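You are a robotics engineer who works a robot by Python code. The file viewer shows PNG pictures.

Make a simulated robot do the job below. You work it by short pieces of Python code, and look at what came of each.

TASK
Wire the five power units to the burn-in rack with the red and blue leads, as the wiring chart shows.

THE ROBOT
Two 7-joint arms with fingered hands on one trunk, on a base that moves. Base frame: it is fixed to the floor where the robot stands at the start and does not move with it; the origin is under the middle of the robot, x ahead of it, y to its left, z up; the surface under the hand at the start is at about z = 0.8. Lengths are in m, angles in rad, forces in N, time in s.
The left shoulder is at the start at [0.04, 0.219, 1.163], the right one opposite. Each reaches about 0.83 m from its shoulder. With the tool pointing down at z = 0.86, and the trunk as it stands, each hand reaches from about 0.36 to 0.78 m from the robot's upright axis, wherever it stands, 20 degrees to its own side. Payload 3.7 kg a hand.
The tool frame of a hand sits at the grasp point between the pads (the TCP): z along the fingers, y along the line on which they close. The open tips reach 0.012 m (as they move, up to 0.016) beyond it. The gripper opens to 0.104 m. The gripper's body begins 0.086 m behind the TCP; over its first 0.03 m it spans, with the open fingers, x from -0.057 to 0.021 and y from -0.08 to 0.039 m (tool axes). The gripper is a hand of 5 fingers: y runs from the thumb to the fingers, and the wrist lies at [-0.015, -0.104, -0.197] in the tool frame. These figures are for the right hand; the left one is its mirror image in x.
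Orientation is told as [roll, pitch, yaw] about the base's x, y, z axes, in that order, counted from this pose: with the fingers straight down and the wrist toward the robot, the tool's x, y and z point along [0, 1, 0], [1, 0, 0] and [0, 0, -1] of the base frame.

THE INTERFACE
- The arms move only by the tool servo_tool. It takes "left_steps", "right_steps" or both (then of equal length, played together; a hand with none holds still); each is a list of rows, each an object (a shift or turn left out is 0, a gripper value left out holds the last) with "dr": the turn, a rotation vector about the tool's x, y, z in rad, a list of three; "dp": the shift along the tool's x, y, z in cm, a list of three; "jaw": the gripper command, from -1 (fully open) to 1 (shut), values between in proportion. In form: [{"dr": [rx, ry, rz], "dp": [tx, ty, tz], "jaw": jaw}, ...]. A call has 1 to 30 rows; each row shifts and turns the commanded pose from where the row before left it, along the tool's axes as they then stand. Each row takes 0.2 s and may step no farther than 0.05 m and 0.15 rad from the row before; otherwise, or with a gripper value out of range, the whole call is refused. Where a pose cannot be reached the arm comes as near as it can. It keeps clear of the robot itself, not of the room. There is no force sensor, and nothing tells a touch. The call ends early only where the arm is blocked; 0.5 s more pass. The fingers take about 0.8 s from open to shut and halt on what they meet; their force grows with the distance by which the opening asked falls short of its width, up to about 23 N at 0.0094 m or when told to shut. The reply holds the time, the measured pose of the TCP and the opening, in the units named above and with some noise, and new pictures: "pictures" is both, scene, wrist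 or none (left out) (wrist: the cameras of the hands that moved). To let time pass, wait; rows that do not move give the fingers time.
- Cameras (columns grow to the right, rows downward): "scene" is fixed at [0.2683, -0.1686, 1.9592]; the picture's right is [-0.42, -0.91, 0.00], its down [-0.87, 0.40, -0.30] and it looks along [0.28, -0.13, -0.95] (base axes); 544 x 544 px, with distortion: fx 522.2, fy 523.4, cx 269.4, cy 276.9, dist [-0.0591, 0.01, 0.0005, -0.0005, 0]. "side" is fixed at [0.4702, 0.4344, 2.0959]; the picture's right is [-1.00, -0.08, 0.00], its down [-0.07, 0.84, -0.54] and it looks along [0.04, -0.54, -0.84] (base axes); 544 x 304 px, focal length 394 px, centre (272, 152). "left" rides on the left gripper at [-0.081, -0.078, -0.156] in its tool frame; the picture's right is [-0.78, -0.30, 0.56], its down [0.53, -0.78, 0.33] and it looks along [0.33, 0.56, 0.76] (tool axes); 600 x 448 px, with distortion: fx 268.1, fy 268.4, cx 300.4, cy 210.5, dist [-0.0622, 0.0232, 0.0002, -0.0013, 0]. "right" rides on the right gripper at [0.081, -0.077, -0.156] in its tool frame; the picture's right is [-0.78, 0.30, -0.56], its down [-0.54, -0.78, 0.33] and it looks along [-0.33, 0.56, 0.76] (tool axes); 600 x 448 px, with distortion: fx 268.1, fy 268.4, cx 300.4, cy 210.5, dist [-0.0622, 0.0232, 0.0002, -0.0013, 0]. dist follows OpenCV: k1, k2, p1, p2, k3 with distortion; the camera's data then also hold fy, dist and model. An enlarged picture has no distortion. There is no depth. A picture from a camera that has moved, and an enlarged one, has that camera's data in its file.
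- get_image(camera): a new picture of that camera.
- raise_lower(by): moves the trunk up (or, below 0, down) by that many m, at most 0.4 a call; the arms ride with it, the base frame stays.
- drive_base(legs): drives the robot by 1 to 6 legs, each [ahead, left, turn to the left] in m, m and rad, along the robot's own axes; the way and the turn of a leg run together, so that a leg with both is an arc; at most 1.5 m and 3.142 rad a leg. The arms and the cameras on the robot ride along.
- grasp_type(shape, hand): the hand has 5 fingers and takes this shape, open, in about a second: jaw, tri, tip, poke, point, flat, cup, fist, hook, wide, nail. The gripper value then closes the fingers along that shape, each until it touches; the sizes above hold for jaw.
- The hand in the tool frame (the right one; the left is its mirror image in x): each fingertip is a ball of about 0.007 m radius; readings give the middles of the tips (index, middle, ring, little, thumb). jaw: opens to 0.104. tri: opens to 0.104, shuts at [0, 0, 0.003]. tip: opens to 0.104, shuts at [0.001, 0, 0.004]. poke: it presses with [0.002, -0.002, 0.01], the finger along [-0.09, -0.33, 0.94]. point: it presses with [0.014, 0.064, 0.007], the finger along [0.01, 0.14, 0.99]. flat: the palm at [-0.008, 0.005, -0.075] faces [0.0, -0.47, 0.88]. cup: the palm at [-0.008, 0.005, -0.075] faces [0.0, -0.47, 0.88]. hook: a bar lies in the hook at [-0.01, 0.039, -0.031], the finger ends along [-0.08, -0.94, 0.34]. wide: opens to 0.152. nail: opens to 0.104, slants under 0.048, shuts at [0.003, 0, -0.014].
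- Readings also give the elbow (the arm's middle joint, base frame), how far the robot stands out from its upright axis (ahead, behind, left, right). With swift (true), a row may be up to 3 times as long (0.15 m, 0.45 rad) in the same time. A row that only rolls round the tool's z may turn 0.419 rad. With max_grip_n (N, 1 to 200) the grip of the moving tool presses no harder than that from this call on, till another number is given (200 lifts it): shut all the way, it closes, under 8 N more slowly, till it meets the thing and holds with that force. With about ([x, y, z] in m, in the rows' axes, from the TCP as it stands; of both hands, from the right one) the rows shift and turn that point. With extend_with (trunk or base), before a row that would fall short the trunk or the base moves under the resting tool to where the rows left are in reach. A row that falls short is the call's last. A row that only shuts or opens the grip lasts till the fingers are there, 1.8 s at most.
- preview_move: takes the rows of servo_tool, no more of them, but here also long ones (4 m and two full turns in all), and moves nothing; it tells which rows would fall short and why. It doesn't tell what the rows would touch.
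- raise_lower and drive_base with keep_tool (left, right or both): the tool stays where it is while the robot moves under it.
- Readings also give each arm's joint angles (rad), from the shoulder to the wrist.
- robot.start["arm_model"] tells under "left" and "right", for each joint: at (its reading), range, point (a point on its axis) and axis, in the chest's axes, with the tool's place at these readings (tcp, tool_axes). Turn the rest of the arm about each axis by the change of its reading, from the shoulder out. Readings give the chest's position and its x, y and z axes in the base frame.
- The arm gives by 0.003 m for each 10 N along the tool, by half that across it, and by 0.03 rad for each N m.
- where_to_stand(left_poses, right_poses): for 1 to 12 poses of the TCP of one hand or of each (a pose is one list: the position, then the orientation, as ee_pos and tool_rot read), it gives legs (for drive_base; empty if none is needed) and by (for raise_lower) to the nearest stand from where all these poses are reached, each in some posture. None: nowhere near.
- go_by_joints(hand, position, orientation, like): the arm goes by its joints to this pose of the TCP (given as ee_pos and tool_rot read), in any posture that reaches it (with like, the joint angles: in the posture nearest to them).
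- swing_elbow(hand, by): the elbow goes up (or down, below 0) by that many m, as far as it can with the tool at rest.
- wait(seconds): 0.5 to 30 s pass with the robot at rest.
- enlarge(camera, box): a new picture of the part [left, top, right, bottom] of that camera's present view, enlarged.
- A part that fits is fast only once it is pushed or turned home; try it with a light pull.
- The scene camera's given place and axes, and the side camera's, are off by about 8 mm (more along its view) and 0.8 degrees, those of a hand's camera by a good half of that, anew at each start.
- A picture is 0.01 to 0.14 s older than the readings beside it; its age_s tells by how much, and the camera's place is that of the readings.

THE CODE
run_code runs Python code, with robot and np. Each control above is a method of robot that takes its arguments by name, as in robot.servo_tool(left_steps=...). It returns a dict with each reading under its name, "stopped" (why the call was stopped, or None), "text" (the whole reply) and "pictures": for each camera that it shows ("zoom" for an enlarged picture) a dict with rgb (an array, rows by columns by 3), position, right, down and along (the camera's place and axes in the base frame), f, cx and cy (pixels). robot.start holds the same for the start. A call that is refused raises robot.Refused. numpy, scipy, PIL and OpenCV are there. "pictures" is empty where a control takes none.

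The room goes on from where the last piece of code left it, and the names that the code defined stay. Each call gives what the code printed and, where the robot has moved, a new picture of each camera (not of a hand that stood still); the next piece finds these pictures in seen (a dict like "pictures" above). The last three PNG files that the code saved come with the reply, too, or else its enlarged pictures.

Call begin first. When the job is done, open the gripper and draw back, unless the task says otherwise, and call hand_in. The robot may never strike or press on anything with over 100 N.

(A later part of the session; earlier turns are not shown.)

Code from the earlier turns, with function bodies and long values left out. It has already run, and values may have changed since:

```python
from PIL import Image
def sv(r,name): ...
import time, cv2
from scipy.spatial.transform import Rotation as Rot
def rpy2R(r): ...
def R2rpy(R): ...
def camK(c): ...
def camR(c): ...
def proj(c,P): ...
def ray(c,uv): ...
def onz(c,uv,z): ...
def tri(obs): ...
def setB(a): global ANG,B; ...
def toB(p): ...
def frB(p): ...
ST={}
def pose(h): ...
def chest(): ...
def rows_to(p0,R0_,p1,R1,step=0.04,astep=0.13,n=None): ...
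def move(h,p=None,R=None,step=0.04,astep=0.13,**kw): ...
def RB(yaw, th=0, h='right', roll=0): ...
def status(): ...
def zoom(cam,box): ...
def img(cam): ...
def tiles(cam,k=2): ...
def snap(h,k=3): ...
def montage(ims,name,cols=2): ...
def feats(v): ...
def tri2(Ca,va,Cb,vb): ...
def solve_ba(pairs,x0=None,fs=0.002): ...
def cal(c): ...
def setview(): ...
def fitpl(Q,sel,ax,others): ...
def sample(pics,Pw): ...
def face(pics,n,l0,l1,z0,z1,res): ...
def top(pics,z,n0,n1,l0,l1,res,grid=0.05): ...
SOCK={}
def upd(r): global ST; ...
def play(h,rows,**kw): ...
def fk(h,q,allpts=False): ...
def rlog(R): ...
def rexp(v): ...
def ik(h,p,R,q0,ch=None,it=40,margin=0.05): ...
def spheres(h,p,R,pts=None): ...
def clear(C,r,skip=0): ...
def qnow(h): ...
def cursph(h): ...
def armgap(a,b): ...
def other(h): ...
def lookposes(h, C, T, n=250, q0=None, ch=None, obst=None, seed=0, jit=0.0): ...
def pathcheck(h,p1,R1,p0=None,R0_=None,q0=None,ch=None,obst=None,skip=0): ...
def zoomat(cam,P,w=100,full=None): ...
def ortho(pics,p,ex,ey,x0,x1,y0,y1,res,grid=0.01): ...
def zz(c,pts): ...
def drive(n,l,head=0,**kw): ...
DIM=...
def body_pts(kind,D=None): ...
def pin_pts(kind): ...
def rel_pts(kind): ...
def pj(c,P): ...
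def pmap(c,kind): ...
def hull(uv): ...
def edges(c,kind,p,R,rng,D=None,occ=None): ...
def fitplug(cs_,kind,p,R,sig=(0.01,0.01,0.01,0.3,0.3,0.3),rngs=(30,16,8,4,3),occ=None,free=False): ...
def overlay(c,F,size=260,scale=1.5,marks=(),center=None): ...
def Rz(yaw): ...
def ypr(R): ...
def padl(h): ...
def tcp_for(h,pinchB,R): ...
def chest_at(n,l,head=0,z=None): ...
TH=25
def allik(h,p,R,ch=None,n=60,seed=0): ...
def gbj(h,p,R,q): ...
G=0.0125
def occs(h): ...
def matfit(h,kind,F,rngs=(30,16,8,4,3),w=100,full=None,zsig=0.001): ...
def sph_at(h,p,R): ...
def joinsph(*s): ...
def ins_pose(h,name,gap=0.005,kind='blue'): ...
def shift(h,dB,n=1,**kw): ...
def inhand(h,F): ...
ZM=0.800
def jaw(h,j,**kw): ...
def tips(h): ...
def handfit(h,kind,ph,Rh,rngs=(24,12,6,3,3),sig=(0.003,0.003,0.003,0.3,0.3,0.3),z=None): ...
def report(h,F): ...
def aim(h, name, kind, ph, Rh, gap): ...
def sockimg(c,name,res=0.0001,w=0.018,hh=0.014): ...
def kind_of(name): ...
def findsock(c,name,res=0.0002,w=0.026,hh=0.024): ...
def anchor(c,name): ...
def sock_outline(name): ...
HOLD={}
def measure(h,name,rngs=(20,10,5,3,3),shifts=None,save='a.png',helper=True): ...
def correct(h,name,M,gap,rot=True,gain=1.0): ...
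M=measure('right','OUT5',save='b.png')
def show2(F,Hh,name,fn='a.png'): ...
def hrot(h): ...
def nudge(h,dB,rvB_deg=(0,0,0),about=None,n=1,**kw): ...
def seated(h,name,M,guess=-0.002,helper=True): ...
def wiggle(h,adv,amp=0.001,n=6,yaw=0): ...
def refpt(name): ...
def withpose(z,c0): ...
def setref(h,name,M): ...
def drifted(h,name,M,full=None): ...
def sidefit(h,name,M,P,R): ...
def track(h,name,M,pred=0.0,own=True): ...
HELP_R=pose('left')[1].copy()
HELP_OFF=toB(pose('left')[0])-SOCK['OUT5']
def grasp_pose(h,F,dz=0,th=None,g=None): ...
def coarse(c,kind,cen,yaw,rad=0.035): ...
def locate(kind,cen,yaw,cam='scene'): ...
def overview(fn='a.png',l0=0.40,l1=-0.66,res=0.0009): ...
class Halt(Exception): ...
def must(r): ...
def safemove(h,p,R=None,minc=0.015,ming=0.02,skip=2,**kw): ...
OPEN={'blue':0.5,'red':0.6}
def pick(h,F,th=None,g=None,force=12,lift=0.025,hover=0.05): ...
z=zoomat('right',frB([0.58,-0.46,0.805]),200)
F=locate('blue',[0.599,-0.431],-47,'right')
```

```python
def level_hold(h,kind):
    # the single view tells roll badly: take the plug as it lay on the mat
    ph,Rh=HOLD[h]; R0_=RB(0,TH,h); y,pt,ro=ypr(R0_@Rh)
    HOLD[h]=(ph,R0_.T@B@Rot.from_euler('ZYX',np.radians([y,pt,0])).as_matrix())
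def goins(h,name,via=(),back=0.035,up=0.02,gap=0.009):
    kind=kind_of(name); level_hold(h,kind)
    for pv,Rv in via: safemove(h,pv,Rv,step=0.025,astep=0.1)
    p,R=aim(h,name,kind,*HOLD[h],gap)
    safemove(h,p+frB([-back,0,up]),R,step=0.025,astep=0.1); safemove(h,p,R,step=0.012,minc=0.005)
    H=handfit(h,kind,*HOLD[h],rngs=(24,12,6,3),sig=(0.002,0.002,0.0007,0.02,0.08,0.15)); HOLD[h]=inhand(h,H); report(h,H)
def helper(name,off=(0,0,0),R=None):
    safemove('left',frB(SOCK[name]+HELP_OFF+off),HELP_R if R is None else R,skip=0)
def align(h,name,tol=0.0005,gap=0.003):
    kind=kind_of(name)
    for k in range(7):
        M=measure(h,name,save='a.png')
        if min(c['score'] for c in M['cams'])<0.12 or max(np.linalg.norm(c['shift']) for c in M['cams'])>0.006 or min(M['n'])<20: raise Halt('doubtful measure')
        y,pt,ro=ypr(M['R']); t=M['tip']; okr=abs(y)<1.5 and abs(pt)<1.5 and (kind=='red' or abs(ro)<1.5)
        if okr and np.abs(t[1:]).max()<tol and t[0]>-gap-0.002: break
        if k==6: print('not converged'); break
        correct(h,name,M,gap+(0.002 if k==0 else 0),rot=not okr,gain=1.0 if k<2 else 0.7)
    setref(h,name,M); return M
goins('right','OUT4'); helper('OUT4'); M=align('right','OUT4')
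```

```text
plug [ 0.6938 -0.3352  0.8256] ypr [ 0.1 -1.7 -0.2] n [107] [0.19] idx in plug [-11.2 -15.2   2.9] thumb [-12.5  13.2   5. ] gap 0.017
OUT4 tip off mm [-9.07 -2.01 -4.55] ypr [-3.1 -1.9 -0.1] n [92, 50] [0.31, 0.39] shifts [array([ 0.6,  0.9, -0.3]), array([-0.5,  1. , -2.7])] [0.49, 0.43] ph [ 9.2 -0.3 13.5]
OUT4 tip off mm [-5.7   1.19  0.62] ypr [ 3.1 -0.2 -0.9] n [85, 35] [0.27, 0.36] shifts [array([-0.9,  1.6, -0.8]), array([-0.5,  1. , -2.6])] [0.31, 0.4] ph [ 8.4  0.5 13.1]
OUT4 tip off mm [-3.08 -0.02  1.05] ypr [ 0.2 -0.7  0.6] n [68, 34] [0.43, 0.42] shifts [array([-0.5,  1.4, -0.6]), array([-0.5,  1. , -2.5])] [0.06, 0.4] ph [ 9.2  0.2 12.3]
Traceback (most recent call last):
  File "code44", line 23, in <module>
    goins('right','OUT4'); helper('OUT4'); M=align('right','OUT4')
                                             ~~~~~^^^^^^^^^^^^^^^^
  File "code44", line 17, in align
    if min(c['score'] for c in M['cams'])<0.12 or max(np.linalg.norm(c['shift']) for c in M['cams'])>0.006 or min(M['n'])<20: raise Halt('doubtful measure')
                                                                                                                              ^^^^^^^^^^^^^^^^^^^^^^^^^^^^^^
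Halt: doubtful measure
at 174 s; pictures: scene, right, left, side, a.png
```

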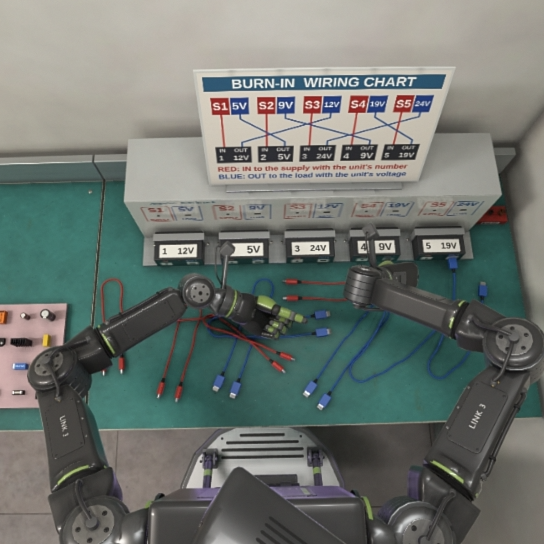

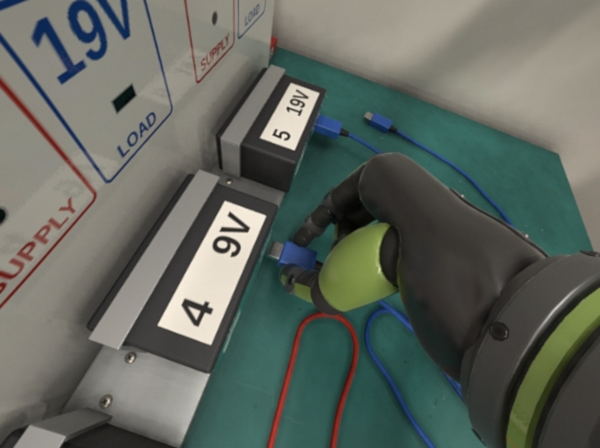

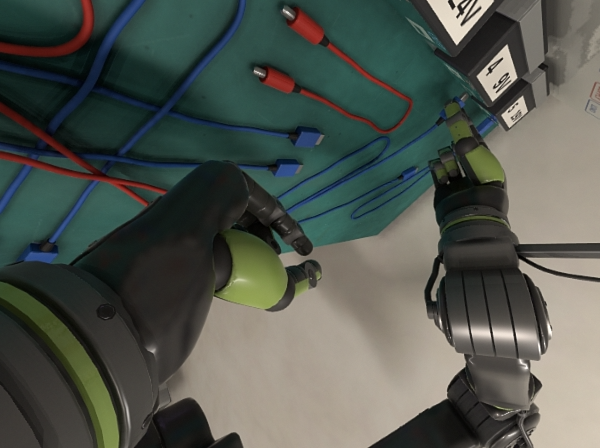

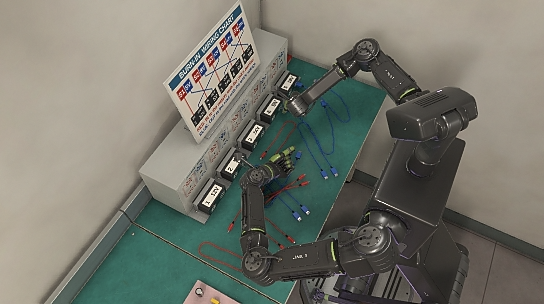

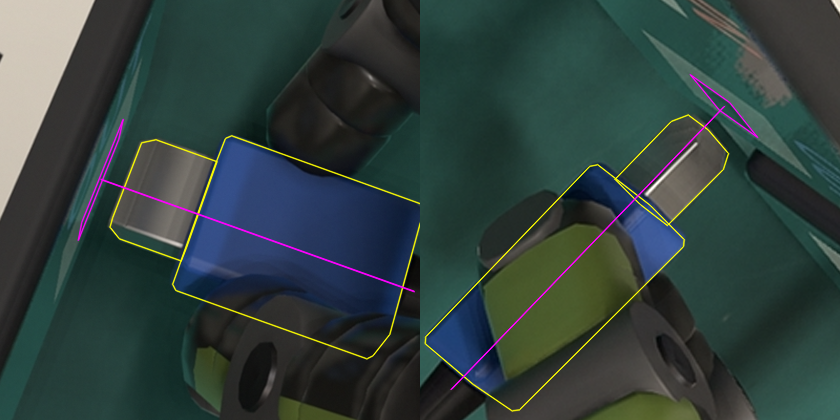

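```python
setref('right','OUT4',M)
def enter(h,name,M,depth=-4.8,maxcmd=0.016):
    # push with the first grip until the shoulder is 'depth' mm from the face
    t=M['tip']; sg=1 if h=='right' else -1; cmd=0
    d=-t[0]+0.0005; nudge(h,[d,-0.7*t[1],-0.7*t[2]],n=2); F,Hh=track(h,name,M,d)
    while F['sh'][0]<depth and cmd<maxcmd:
        y=ypr(Hh['R'])[0]; prev=F['sh'][0]
        nudge(h,[0.003,0.0002*sg,-0.0002],[0,0,float(np.clip(-0.5*y-0.7*sg,-2.5,2.5))]); cmd+=0.003; F,Hh=track(h,name,M,0.0015)
        if cmd>=0.006 and F['sh'][0]<-8.3: show2(F,Hh,name); raise Halt('not entering')
    show2(F,Hh,name); return F,Hh
F,Hh=enter('right','OUT4',M)
```

```text
(ref lost 0.99)
  sh [   2.  -150.4    0.2] pitch -2.0 [17] drift [0. 0. 0.] | own yaw -0.7 pad-sh [-11.1  -0.5   4.4] [85] | tcp [ 689.3 -337.1  838.6] gap 0.0158
at 175 s; pictures: scene, side, a.png
```

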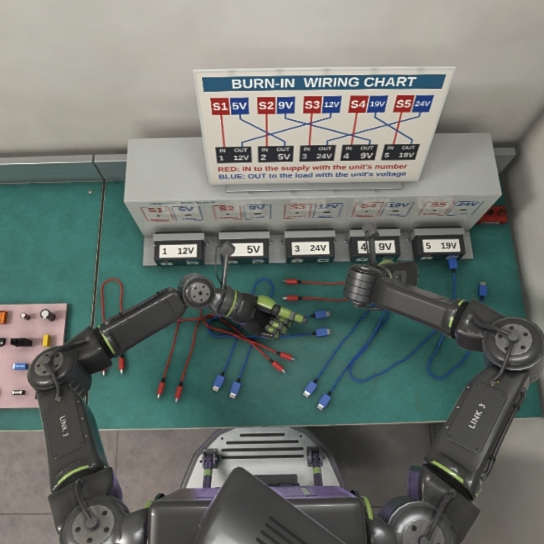

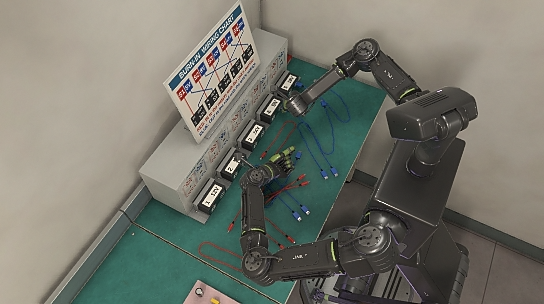

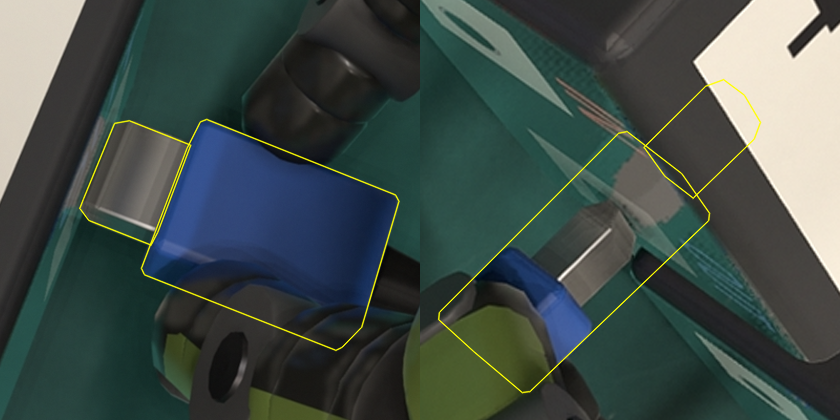

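```python
MM={}
def align(h,name,tol=0.0006,gap=0.004,minscore=0.05):
    kind=kind_of(name)
    for k in range(7):
        M=measure(h,name,save='a.png'); MM[name]=M
        if min(c['score'] for c in M['cams'])<minscore or max(np.linalg.norm(c['shift']) for c in M['cams'])>0.006 or min(M['n'])<20: raise Halt('doubtful measure')
        y,pt,ro=ypr(M['R']); t=M['tip']; okr=abs(y)<2 and abs(pt)<1.5 and (kind=='red' or abs(ro)<1.5)
        if okr and np.abs(t[1:]).max()<tol and t[0]>-gap-0.0025: break
        if k==6: print('not converged'); break
        correct(h,name,M,gap+(0.001 if k==0 else 0),rot=not okr,gain=1.0 if k<2 else 0.7)
    setref(h,name,M); return M
nudge('right',[-0.004,0,-0.001]); jaw('right',1,max_grip_n=23)
M=align('right','OUT4'); F,Hh=enter('right','OUT4',MM['OUT4'])
```

```text
OUT4 tip off mm [-4.8  -0.49  0.15] ypr [-0.8 -1.   4.1] n [69, 52] [0.27, 0.29] shifts [array([-0.2,  1.3, -0.6]), array([-0.5,  1. , -2.6])] [0.21, 0.38] ph [ 9.2  0.2 13. ]
OUT4 tip off mm [-5.1   0.87  0.56] ypr [ 0.2 -0.3 -2.3] n [65, 45] [0.25, 0.38] shifts [array([-0. ,  1.7, -0.8]), array([-0.6,  1. , -2.7])] [0.16, 0.38] ph [ 7.9 -0.  11.9]
OUT4 tip off mm [-2.96 -6.32  5.17] ypr [ 2.4 -4.6 -3.7] n [85, 11] [0.2, 0.85] shifts [array([ 0.4, -6.2,  2.5]), array([-0.5,  1. , -2.6])] [0.02, 0.35] ph [10.2 -1.3 12.6]
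Traceback (most recent call last):
  File "code46", line 13, in <module>
    M=align('right','OUT4'); F,Hh=enter('right','OUT4',MM['OUT4'])
  File "code46", line 6, in align
    if min(c['score'] for c in M['cams'])<minscore or max(np.linalg.norm(c['shift']) for c in M['cams'])>0.006 or min(M['n'])<20: raise Halt('doubtful measure')
                                                                                                                                  ^^^^^^^^^^^^^^^^^^^^^^^^^^^^^^
Halt: doubtful measure
at 179 s; pictures: scene, right, side, a.png
```

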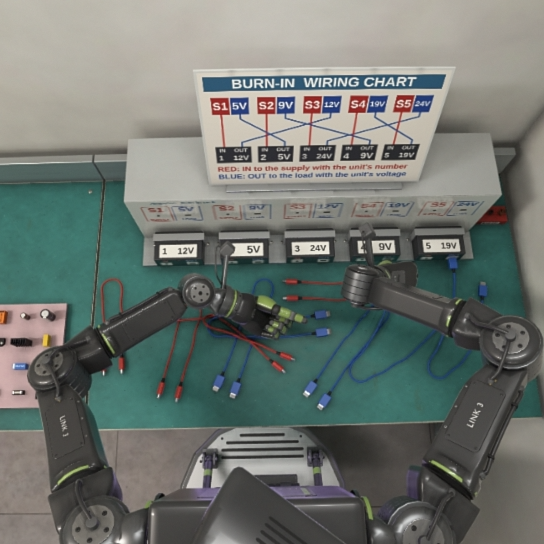

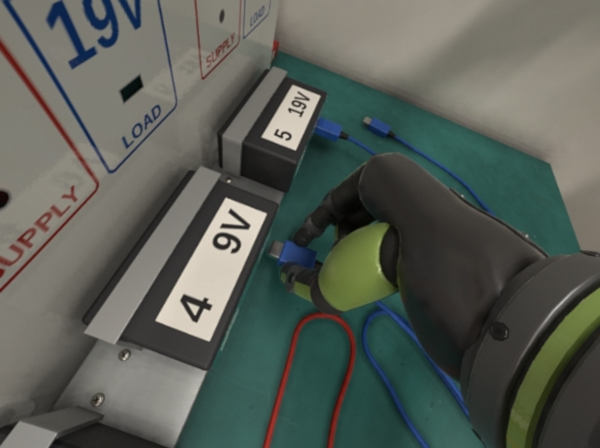

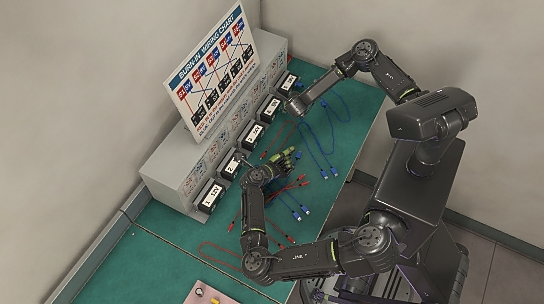

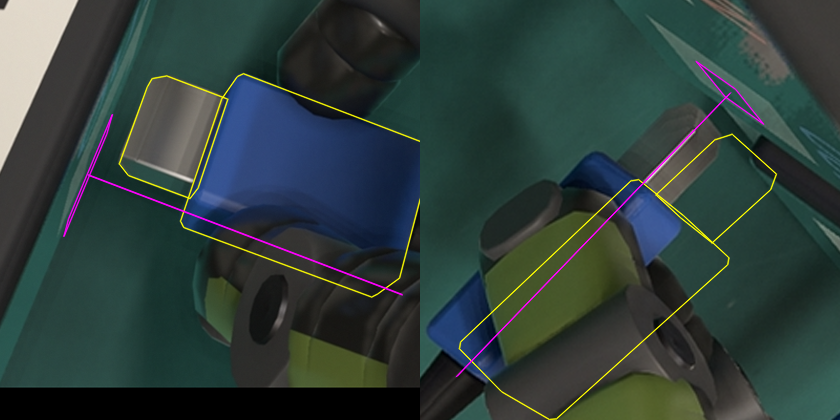

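```python
LBL={}
def lblpt(name):
    s=SOCK[name]
    if name[0] in 'IO': return np.array([0.739,s[1]+(0.012 if name[0]=='O' else -0.005),0.853])
    return np.array([s[0],s[1],s[2]+0.028])
def lblpatch(c,name,m):
    q=lblpt(name); res=0.0001
    if name[0] in 'IO': im=top([c],q[2],q[0]-0.012-m,q[0]+0.012+m,q[1]+0.014+m,q[1]-0.014-m,res,0)
    else: im=face([c],q[0],q[1]+0.016+m,q[1]-0.016-m,q[2]-0.012-2*m,q[2]+0.012+2*m,res)
    return im[...,1].astype(np.float32)
def own_anchor(h,name,c,full,fresh=False):
    zl_=zoomat(h,frB(lblpt(name)),150,full)
    if fresh or (h,name) not in LBL:
        a=anchor(c,name)
        if a['score']>0.25: LBL[h,name]=lblpatch(dict(zl_,position=a['position']),name,0)
        return a
    m=cv2.matchTemplate(lblpatch(zl_,name,0.005),LBL[h,name],cv2.TM_CCOEFF_NORMED); v,u=np.unravel_index(m.argmax(),m.shape)
    q=lblpt(name); du=(u-(m.shape[1]-1)/2)*1e-4; dv=(v-(m.shape[0]-1)/2)*1e-4
    P=frB(q+([-dv,-du,0] if name[0] in 'IO' else [0,-du,-dv])); w=P-c['position']; w/=np.linalg.norm(w); d=frB(q)-P; d-=w*(d@w)
    return dict(c,position=c['position']+d,shift=d,score=float(m.max())-0.5)
def measure(h,name,rngs=(20,10,5,3,3),save='a.png',fresh=False):
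    kind=kind_of(name); p,R=pose(h); ph,Rh=HOLD[h]; P=p+R@ph; RR=R@Rh
    T=(frB(SOCK[name])+P-0.015*RR[:,0])/2; full=img(h); c0=zoomat(h,T,full=full)
    a=anchor(c0,name); 
    if a['score']<0.3 or (h,name) not in LBL or fresh: a=own_anchor(h,name,c0,full,fresh)
    cs_=[a,anchor(zoomat(other(h),T),name)]
    d0=cs_[0]['shift']; oc=[(q+d0,r) for q,r in occs(h)]
    F=fitplug(cs_[:1],kind,P+d0,RR,sig=(0.002,0.002,0.001,0.01,0.05,0.2),rngs=rngs,occ=oc)
    F=fitplug(cs_,kind,F['p'],F['R'],sig=(0.004,0.004,0.004,0.015,0.2,0.2),rngs=(16,8,4,3),occ=oc)
    tip=toB(F['p']+DIM[kind]['pl']*F['R'][:,0])-SOCK[name]; F['tip']=tip; F['d0']=d0
    if min(F['n'])>=20 and min(c['score'] for c in cs_)>0.15: HOLD[h]=(R.T@(F['p']-d0-p),R.T@F['R'])
    print(name,'tip',(tip*1000).round(2),'ypr',ypr(F['R']),'n',F['n'],F['med'],'shifts',*[(toB(c['shift'])*1000).round(1) for c in cs_],[round(c['score'],2) for c in cs_],'ph',(HOLD[h][0]*1000).round(1))
    if save:
        ax=frB(SOCK[name]+np.array([[0,0,0],[-0.04,0,0]]))
        montage([overlay(c,F,sz,420/sz,marks=[sock_outline(name),ax],center=T) for c,sz in zip(cs_,(400,250))],save)
    return F
def align(h,name,tol=0.0006,gap=0.004,minscore=0.15):
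    kind=kind_of(name)
    for k in range(7):
        M=measure(h,name,save='a.png'); MM[name]=M
        if min(c['score'] for c in M['cams'])<minscore or max(np.linalg.norm(c['shift']) for c in M['cams'])>0.006 or min(M['n'])<20: raise Halt('doubtful measure')
        y,pt,ro=ypr(M['R']); t=M['tip']; okr=abs(y)<2.5 and abs(pt)<2 and (kind=='red' or abs(ro)<2.5)
        if okr and np.abs(t[1:]).max()<tol and t[0]>-gap-0.0025: break
        if k==6: print('not converged'); break
        correct(h,name,M,gap+(0.001 if k==0 else 0),rot=not okr,gain=1.0 if k<2 else 0.7)
    setref(h,name,M); return M
p,R=pose('right'); HOLD['right']=(np.array([0.009,0.0002,0.013]),R.T@B)
nudge('right',[-0.006,0,0]); M=align('right','OUT4')
```

```text
OUT4 tip [-10.2   -0.45  -0.12] ypr [0.  0.1 0.4] n [66, 44] [0.16, 0.39] shifts [ 0.6  1.6 -0.6] [-0.6  1.  -2.5] [0.32, 0.45] ph [ 8.9  0.5 12.9]
OUT4 tip [-4.54  0.36 -0.24] ypr [-0.1  0.6  0.4] n [47, 40] [0.92, 0.83] shifts [-0.8  1.7 -0.9] [-0.6  1.  -2.7] [0.49, 0.38] ph [10.9  0.8 12.4]
at 180 s; pictures: scene, side, a.png
```

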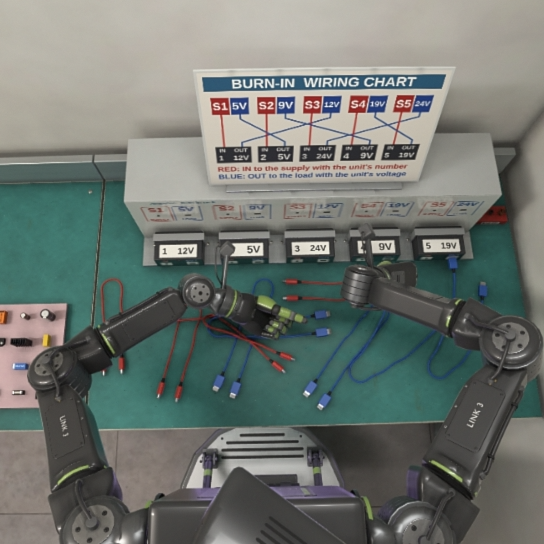

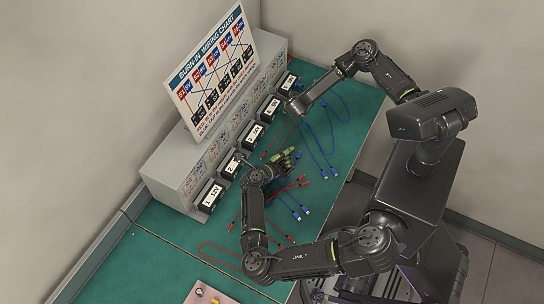

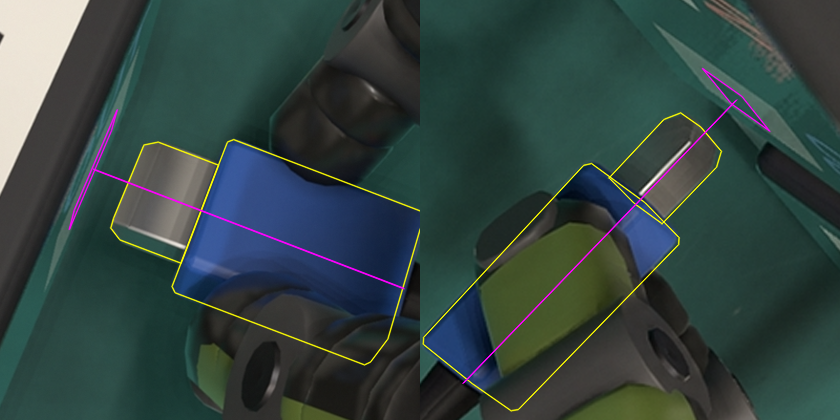

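```python
F,Hh=enter('right','OUT4',MM['OUT4'])
```

```text
sh [-9.7  0.4  0.1] pitch 2.1 [48] drift [ 0.1 -0.  -0.1] | own yaw 6.0 pad-sh [-11.2  -2.    4.9] [94] | tcp [ 689.2 -336.8  837. ] gap 0.0143
  sh [-8.4  0.5 -0.3] pitch -0.1 [48] drift [-0.  0. -0.] | own yaw 3.5 pad-sh [-10.2  -2.2   5. ] [83] | tcp [ 691.5 -336.4  836.9] gap 0.014
  sh [-6.6  0.5 -0. ] pitch -0.7 [51] drift [-0.3  0.1  0.1] | own yaw 1.4 pad-sh [-10.6   1.5   4.8] [76] | tcp [ 693.  -334.9  837. ] gap 0.0126
  sh [-5.6  0.6  0.2] pitch -0.1 [55] drift [-0.6  0.2  0.4] | own yaw 2.1 pad-sh [-9.4 -0.3  5.1] [78] | tcp [ 695.8 -336.5  836.3] gap 0.0121
  sh [-4.1  0.7  0.2] pitch -0.3 [45] drift [-0.7  0.2  0.5] | own yaw 0.7 pad-sh [-8.9 -0.3  4.9] [76] | tcp [ 696.5 -336.2  836.4] gap 0.0121
at 183 s; pictures: scene, right, side, a.png
```

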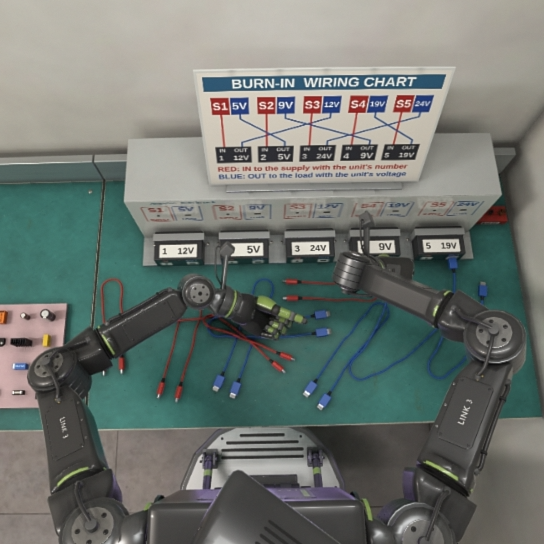

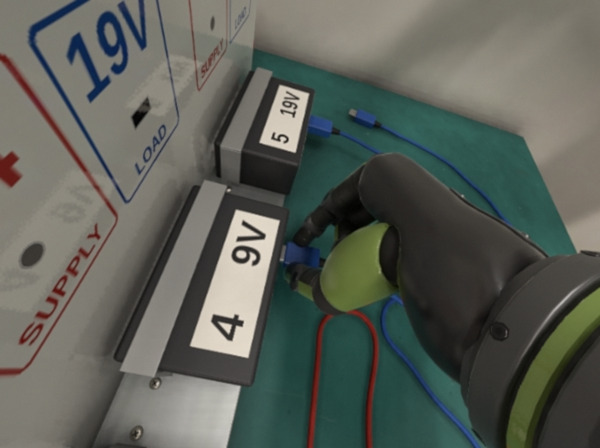

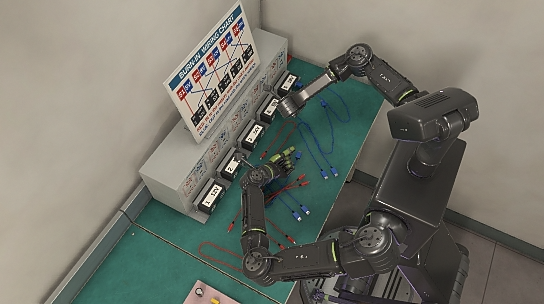

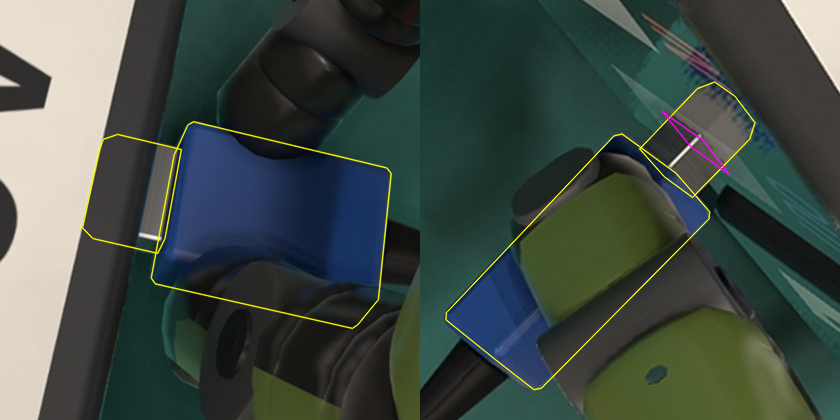

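```python
def regrip(h,name,M,F,g=0.016,unload=0.0035):
    kind=kind_of(name); sg=1 if h=='right' else -1
    nudge(h,[-unload,0,0]); jaw(h,OPEN[kind]-0.05)
    p,R=pose(h); R1=RB(-1.0*sg,TH,h); sh=SOCK[name]+[F['sh'][0]/1000,0,0]
    move(h,tcp_for(h,sh+[-g,0,0]-toB(M['d0']),R1),R1,step=0.006,astep=0.06)
    p,R=pose(h); HOLD[h]=(R.T@(frB(sh)-M['d0']-p),R.T@B); F,Hh=track(h,name,M)
    if abs(F['sh'][2])>2 or F['sh'][0]<-8: show2(F,Hh,name); raise Halt('plug not standing in socket')
    e=toB(p+R@padl(h)-Hh['p'])
    if abs(e[1])>0.0012: nudge(h,[0,-e[1],0]); HOLD[h]=(HOLD[h][0]+R.T@frB([0,e[1],0]),HOLD[h][1])
    jaw(h,1,max_grip_n=23); return track(h,name,M)
def seat(h,name,M,F,Hh,maxcmd=0.016):
    sg=1 if h=='right' else -1; cmd=0; stall=0; n0=toB(pose(h)[0])[0]; sh0=F['sh'][0]
    while cmd<maxcmd:
        y=ypr(Hh['R'])[0]; prev=F['sh'][0]; d=0.004 if cmd==0 else 0.002
        nudge(h,[d,0.0001*sg,0],[0,0,float(np.clip(-0.3*y-0.6*sg,-1.5,1.5))]); cmd+=d; F,Hh=track(h,name,M,0.0005)
        lag=cmd*1000-(F['sh'][0]-sh0)
        if F['sh'][0]>-1.2 and F['sh'][0]-prev<0.3 and lag>8: break
        if lag>12: print('high lag'); break
    print('cmd',cmd,'lag',round(lag,1)); show2(F,Hh,name,'b.png'); return F,Hh,lag
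def release(h,name,M,lag):
    nudge(h,[-max(0,lag-4)/1000,0,0],n=2); jaw(h,OPEN[kind_of(name)]-0.07); F,Hh=track(h,name,M)
    nudge(h,[-0.006,0,0.004]); return F,Hh
F,Hh=regrip('right','OUT4',M,F); F,Hh,lag=seat('right','OUT4',M,F,Hh)
F,Hh=release('right','OUT4',M,lag); show2(F,Hh,'OUT4')
```

```text
sh [-3.9  0.7  0.1] pitch -0.8 [58] drift [ 0.   0.  -0.1] | own yaw -1.7 pad-sh [-13.8  -2.5  -0.5] [206] | tcp [ 691.5 -338.5  831.9] gap 0.0294
  sh [-4.1  0.7  0.3] pitch -0.0 [51] drift [ 0.1  0.  -0.2] | own yaw -1.0 pad-sh [-15.1   1.6  -0.8] [108] | tcp [ 691.9 -333.9  832.2] gap 0.0118
  sh [-4.3  0.7  0.3] pitch -0.9 [52] drift [-0.6  0.2  0.4] | own yaw 0.2 pad-sh [-14.1  -0.4  -1. ] [116] | tcp [ 692.1 -336.2  832. ] gap 0.012
  sh [-4.3  0.7  0.4] pitch -0.9 [49] drift [-0.7  0.2  0.5] | own yaw 2.5 pad-sh [-11.9  -1.6  -0.6] [100] | tcp [ 693.9 -336.2  831.3] gap 0.012
  sh [-4.2  0.7  0.1] pitch -1.8 [52] drift [-0.8  0.3  0.5] | own yaw 2.4 pad-sh [-11.8  -0.1  -1.4] [92] | tcp [ 693.3 -336.9  830.5] gap 0.0121
  sh [-2.7  0.8  0.2] pitch -2.2 [49] drift [-0.6  0.2  0.4] | own yaw 4.6 pad-sh [-11.3  -1.2  -0.7] [103] | tcp [ 695.1 -337.6  831.7] gap 0.0121
  sh [-0.3  0.8  0.2] pitch -2.6 [51] drift [-0.5  0.1  0.4] | own yaw 0.9 pad-sh [-10.3   2.2  -0.8] [88] | tcp [ 698.7 -333.9  830.6] gap 0.0122
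  sh [-0.3  0.9  0.3] pitch -2.5 [51] drift [-0.8  0.2  0.6] | own yaw 0.7 pad-sh [-11.3   1.8  -0.7] [87] | tcp [ 699.2 -333.9  830.5] gap 0.012
cmd 0.014 lag 10.2
  sh [-0.3  0.9  0.1] pitch -0.2 [37] drift [ 0.3 -0.1 -0.2] | own yaw -0.4 pad-sh [-11.6   1.6  -0.1] [190] | tcp [ 698.5 -334.3  832.6] gap 0.033
at 196 s; pictures: scene, right, side, b.png, a.png
```

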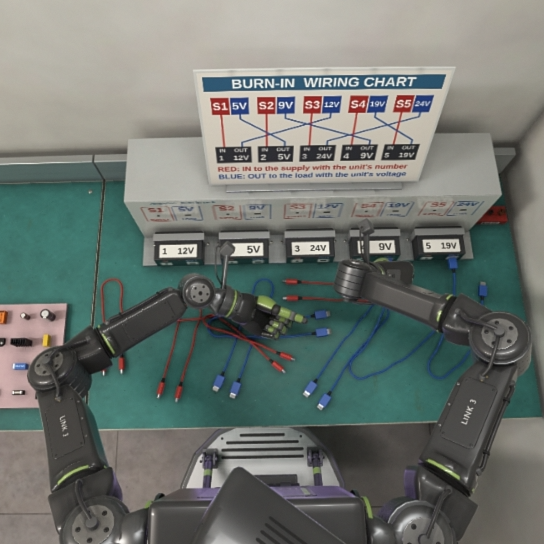

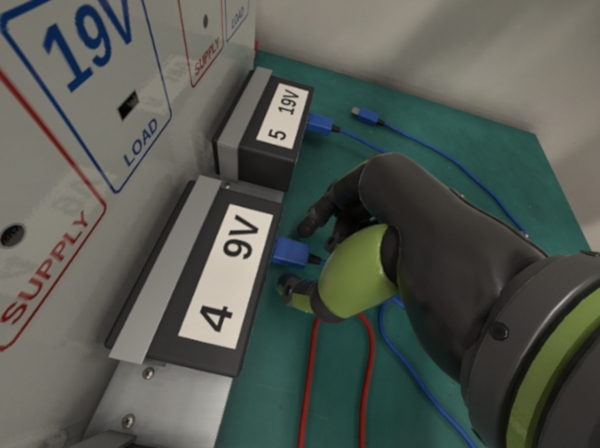

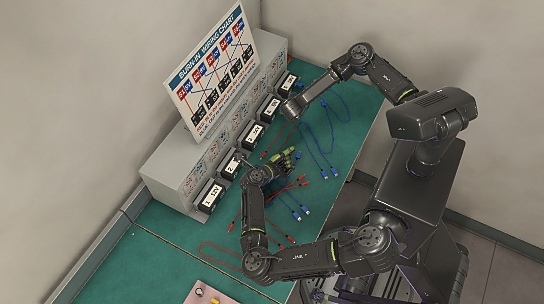

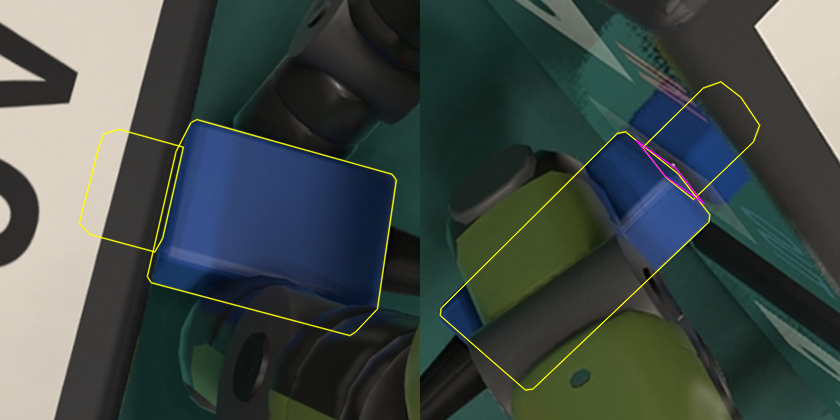

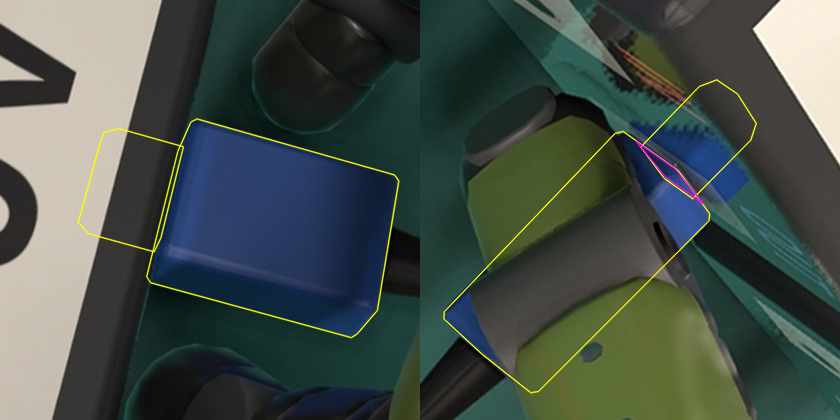

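```python
def clearout(h): 
    must(nudge(h,[-0.008,0,0.028],n=3)); must(nudge(h,[-0.04,0,0.06],n=3))
clearout('right')
def park_left(l=0.25): safemove('left',frB([0.50,l,1.04]),HELP_R,skip=0)
park_left(); TH=30
F=locate('red',[0.631,-0.111],90)
p,R=grasp_pose('right',F,0.09); print(pathcheck('right',p,R,skip=2))
safemove('right',p,R); H=pick('right',F); status()
```

```text
located [ 0.63   -0.0986  0.8057] [88.8 -0.1 -0. ] [57] [0.63]
((np.float64(0.0727163426728292), 'units'), np.float64(0.3437708001074663), np.float64(1.4458728214545042e-05), array([ 1.7874,  0.7718, -2.1886,  2.0248, -2.5417,  0.5878, -1.0757]))
mat fit [ 0.6315 -0.0987  0.8058] [88.2 -0.   0. ] [28] [0.15]
mat fit [ 0.6296 -0.0993  0.8055] [88.7 -0.1 -0. ] [98] [0.09]
pad-shoulder in plug axes [-14.2  -0.8   3.1] pad z 0.8088
plug [ 0.6309 -0.0981  0.8291] ypr [91.  -0.8  0.1] n [61] [0.14] idx in plug [-13.4  -9.5   2.8] thumb [-13.2  11.8   4.6] gap 0.0051
left B [0.4997 0.2505 1.0389] z [-0.35 -0.92  0.18] x [-0.94  0.33 -0.13] gap 0.0074 tip elb [0.255 0.499 1.129] q [ 1.06  1.38 -1.15  1.59  2.58 -1.6   1.33]
right B [ 0.6305 -0.114   0.8351] z [ 0.01  0.5  -0.87] x [0.02 0.87 0.5 ] gap 0.0051 tip elb [ 0.413 -0.465  1.128] q [ 1.46  0.79 -1.98  1.93 -2.68  0.63 -1.16]
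base B [ 0.1462 -0.0324] head -0.3 chest z 1.1608 t 210.8
at 211 s; pictures: scene, right, left, side, a.png
```

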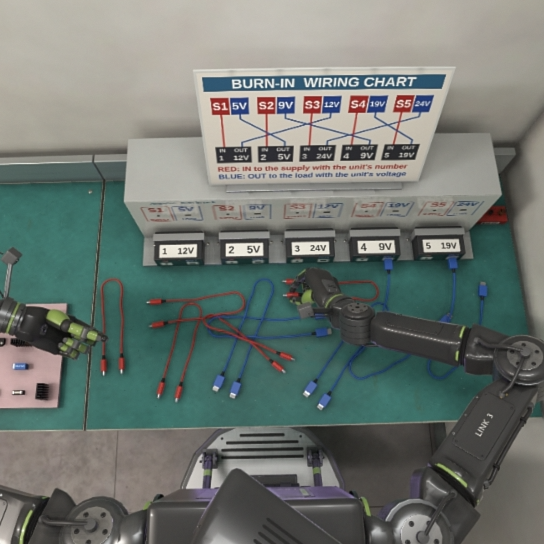

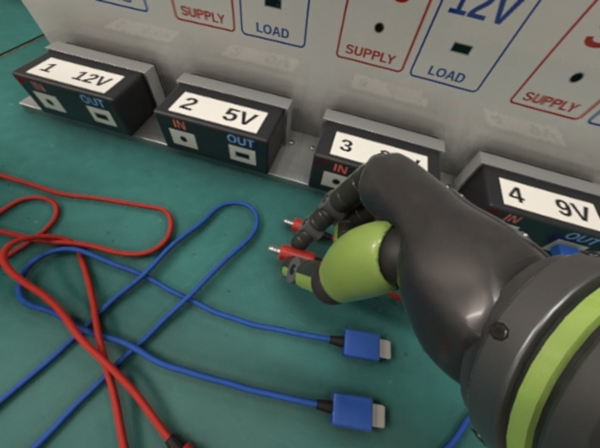

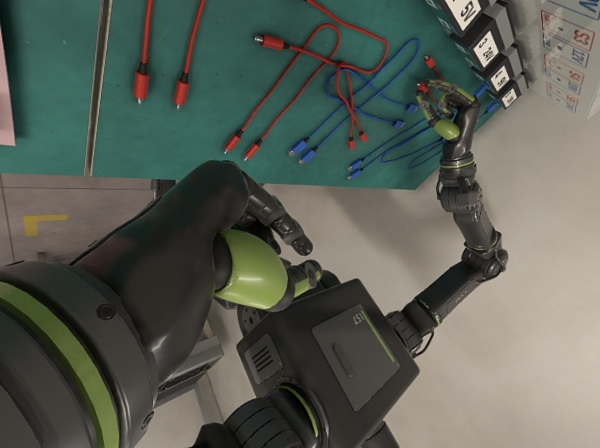

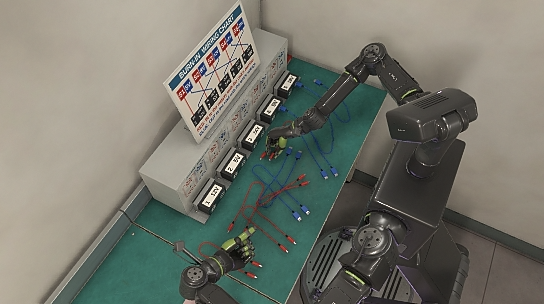

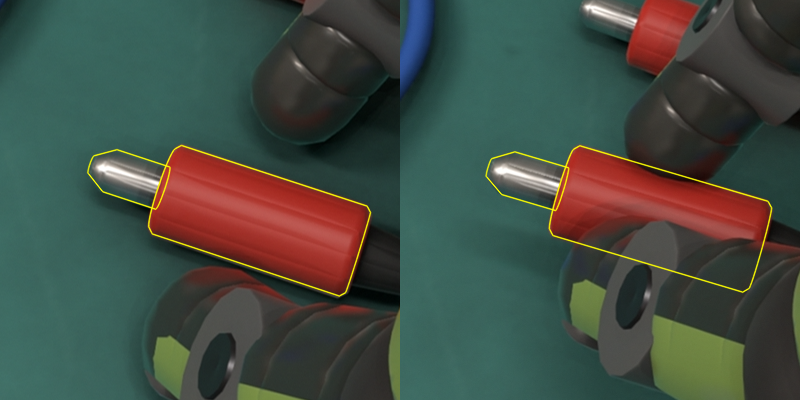

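```python
via=[(frB([0.60,-0.16,0.875]),RB(75,TH)),(frB([0.59,-0.36,0.875]),RB(20,TH))]
goins('right','IN5',via); helper('IN5'); M=align('right','IN5')
```

```text
plug [ 0.6928 -0.4245  0.8276] ypr [ 0.1 -0.2  0. ] n [0] [None] idx in plug [-9.4 -1.9  5.3] thumb [-13.7   5.9   3.6] gap 0.0001
IN5 tip [-10.03   0.04  -2.02] ypr [ 0.1 -0.2  0. ] n [0, 0] [None, None] shifts [-0.1  1.1 -0.5] [-1.1  0.4 -1.3] [0.61, 0.47] ph [10.9  0.1 13.1]
Traceback (most recent call last):
  File "code51", line 2, in <module>
    goins('right','IN5',via); helper('IN5'); M=align('right','IN5')
                                               ~~~~~^^^^^^^^^^^^^^^
  File "code47", line 41, in align
    if min(c['score'] for c in M['cams'])<minscore or max(np.linalg.norm(c['shift']) for c in M['cams'])>0.006 or min(M['n'])<20: raise Halt('doubtful measure')
                                                                                                                                  ^^^^^^^^^^^^^^^^^^^^^^^^^^^^^^
Halt: doubtful measure
at 222 s; pictures: scene, right, left, side, a.png
```

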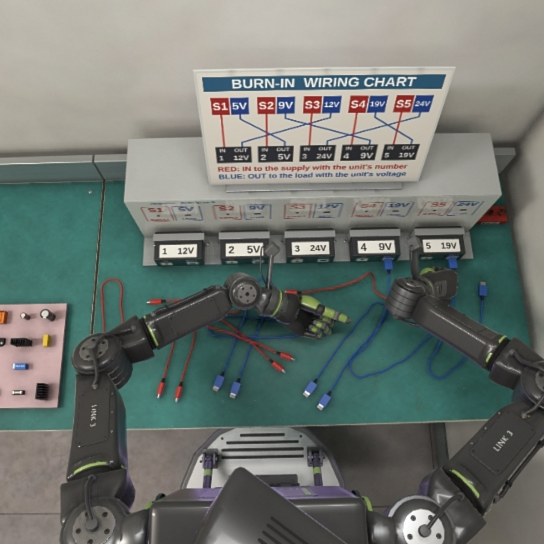

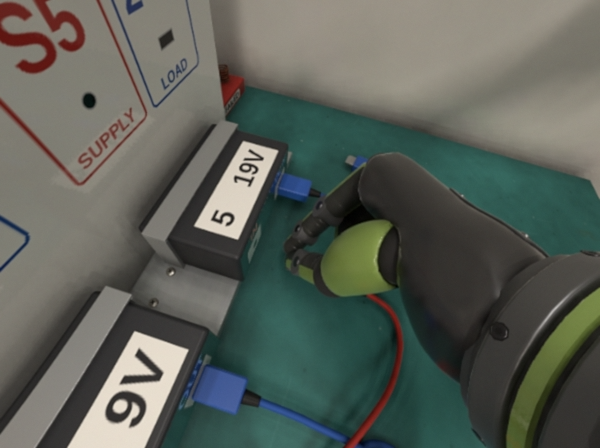

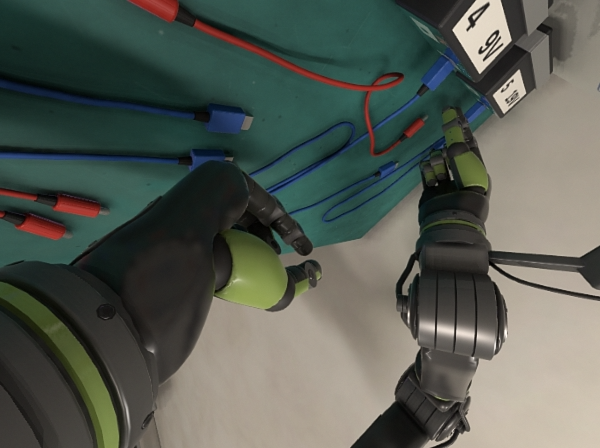

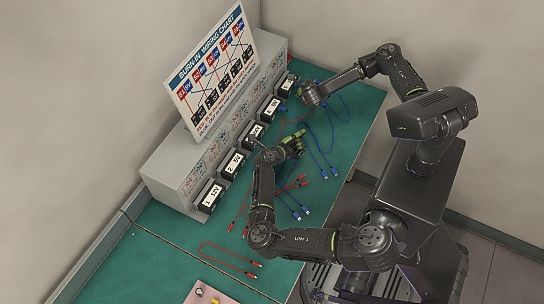

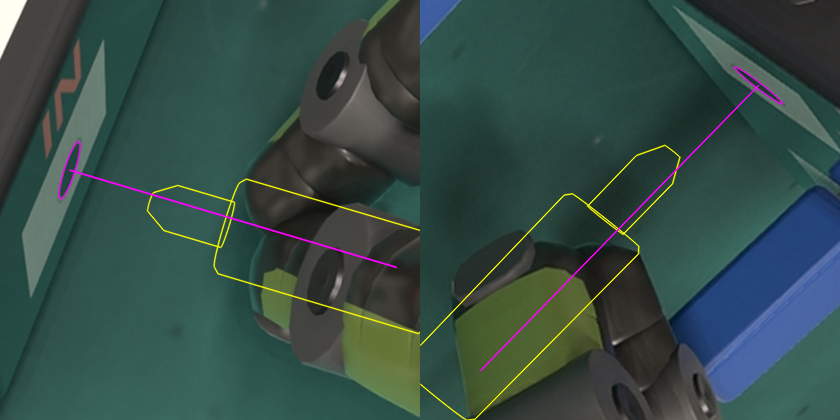

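```python
jaw('right',0.6); safemove('right',frB([0.60,-0.50,0.93]),RB(0,TH))
z=zoomat('right',frB([0.64,-0.38,0.805]),300)
Image.fromarray(top([z],0.806,0.54,0.73,-0.24,-0.52,0.0004,0.02)).save('a.png'); status()
```

```text
left B [ 0.5535 -0.2131  0.9102] z [-0.34 -0.92  0.18] x [-0.94  0.32 -0.12] gap 0.0074 tip elb [0.454 0.248 1.014] q [ 1.06  0.27 -1.44  1.38  2.1  -0.78  1.78]
right B [ 0.6001 -0.4996  0.9282] z [ 0.5  -0.   -0.86] x [ 0.86 -0.01  0.5 ] gap 0.0211 tip elb [ 0.252 -0.56   1.155] q [ 1.48  1.4  -1.72  2.08 -2.51  1.51 -0.58]
base B [ 0.1461 -0.0324] head -0.3 chest z 1.1642 t 224.9
at 225 s; pictures: scene, right, side, a.png
```

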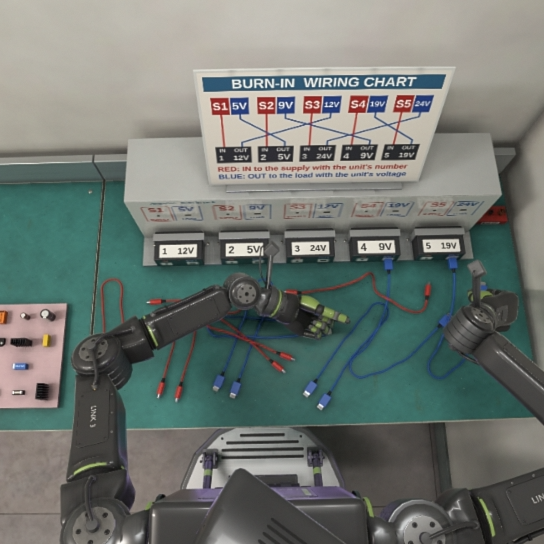

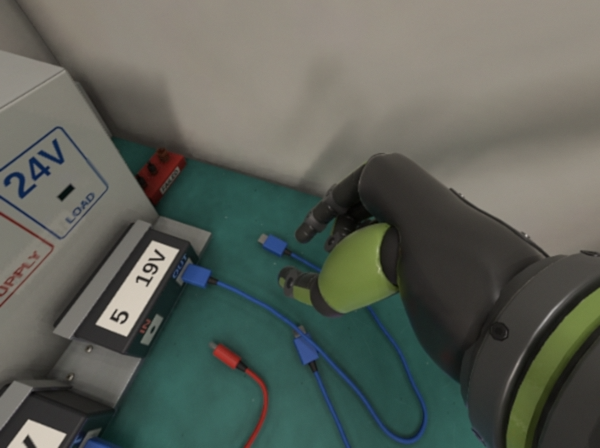

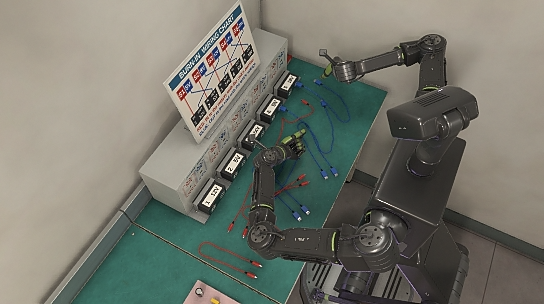

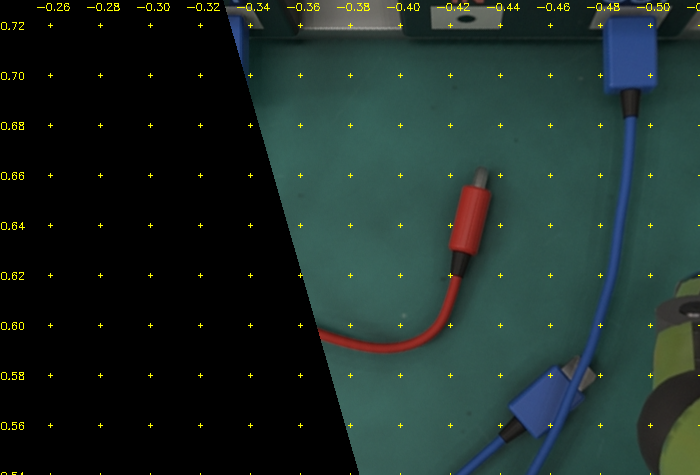

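```python
F=locate('red',[0.642,-0.428],-12,'right')
H=pick('right',F,force=4,lift=0.012)
def sideview(h,P,w=100): return zoomat(other(h),P,w)
ims=[]
for k in range(4):
    H=handfit('right','red',*HOLD['right'],rngs=(12,6,3),sig=(0.002,0.0005,0.002,0.03,0.05,0.15)); HOLD['right']=inhand('right',H)
    print(ST['time_s'],(HOLD['right'][0]*1000).round(2),ypr(H['R']),H['n'],tips('right'))
    if k in(0,3): ims+=[overlay(H['cams'][0],H,400,1.0),overlay(sideview('right',H['p']),H,250,1.6)]
    if k<3: upd(robot.wait(seconds=3))
montage(ims,'a.png',4)
```

```text
located [ 0.6544 -0.4308  0.8058] [-13.5  -0.1  -0. ] [93] [0.13]
mat fit [ 0.6544 -0.4308  0.8058] [-13.5   0.    0. ] [0] [None]
mat fit [ 0.6537 -0.431   0.8056] [-13.4  -0.   -0. ] [99] [0.1]
pad-shoulder in plug axes [-12.1  -1.4   5.4] pad z 0.8102
plug [ 0.6531 -0.43    0.8147] ypr [-10.9  -1.7  -0. ] n [63] [0.15] idx in plug [-9.3 -9.7  5.3] thumb [-11.9  11.1   6.1] gap 0.0034
230.1 [ 8.02 -2.02 14.64] [-10.7  -2.1  -0. ] [63] gap 0.0034 idx [0.0027 0.008  0.0056] th [ 0.     -0.0127  0.0033]
233.1 [ 8.79 -1.6  13.95] [-13.   -3.2   0.1] [66] gap 0.0048 idx [0.0025 0.0089 0.0053] th [ 0.001  -0.0122  0.0023]
236.3 [ 8.42 -1.58 14.5 ] [-12.3  -3.3   0. ] [62] gap 0.0035 idx [0.0026 0.0081 0.0055] th [ 0.001  -0.0122  0.0023]
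239.3 [ 8.37 -1.53 14.59] [-12.4  -3.2   0. ] [63] gap 0.0035 idx [0.0026 0.0081 0.0055] th [ 0.001  -0.0122  0.0023]
at 239 s; pictures: scene, right, side, a.png
```

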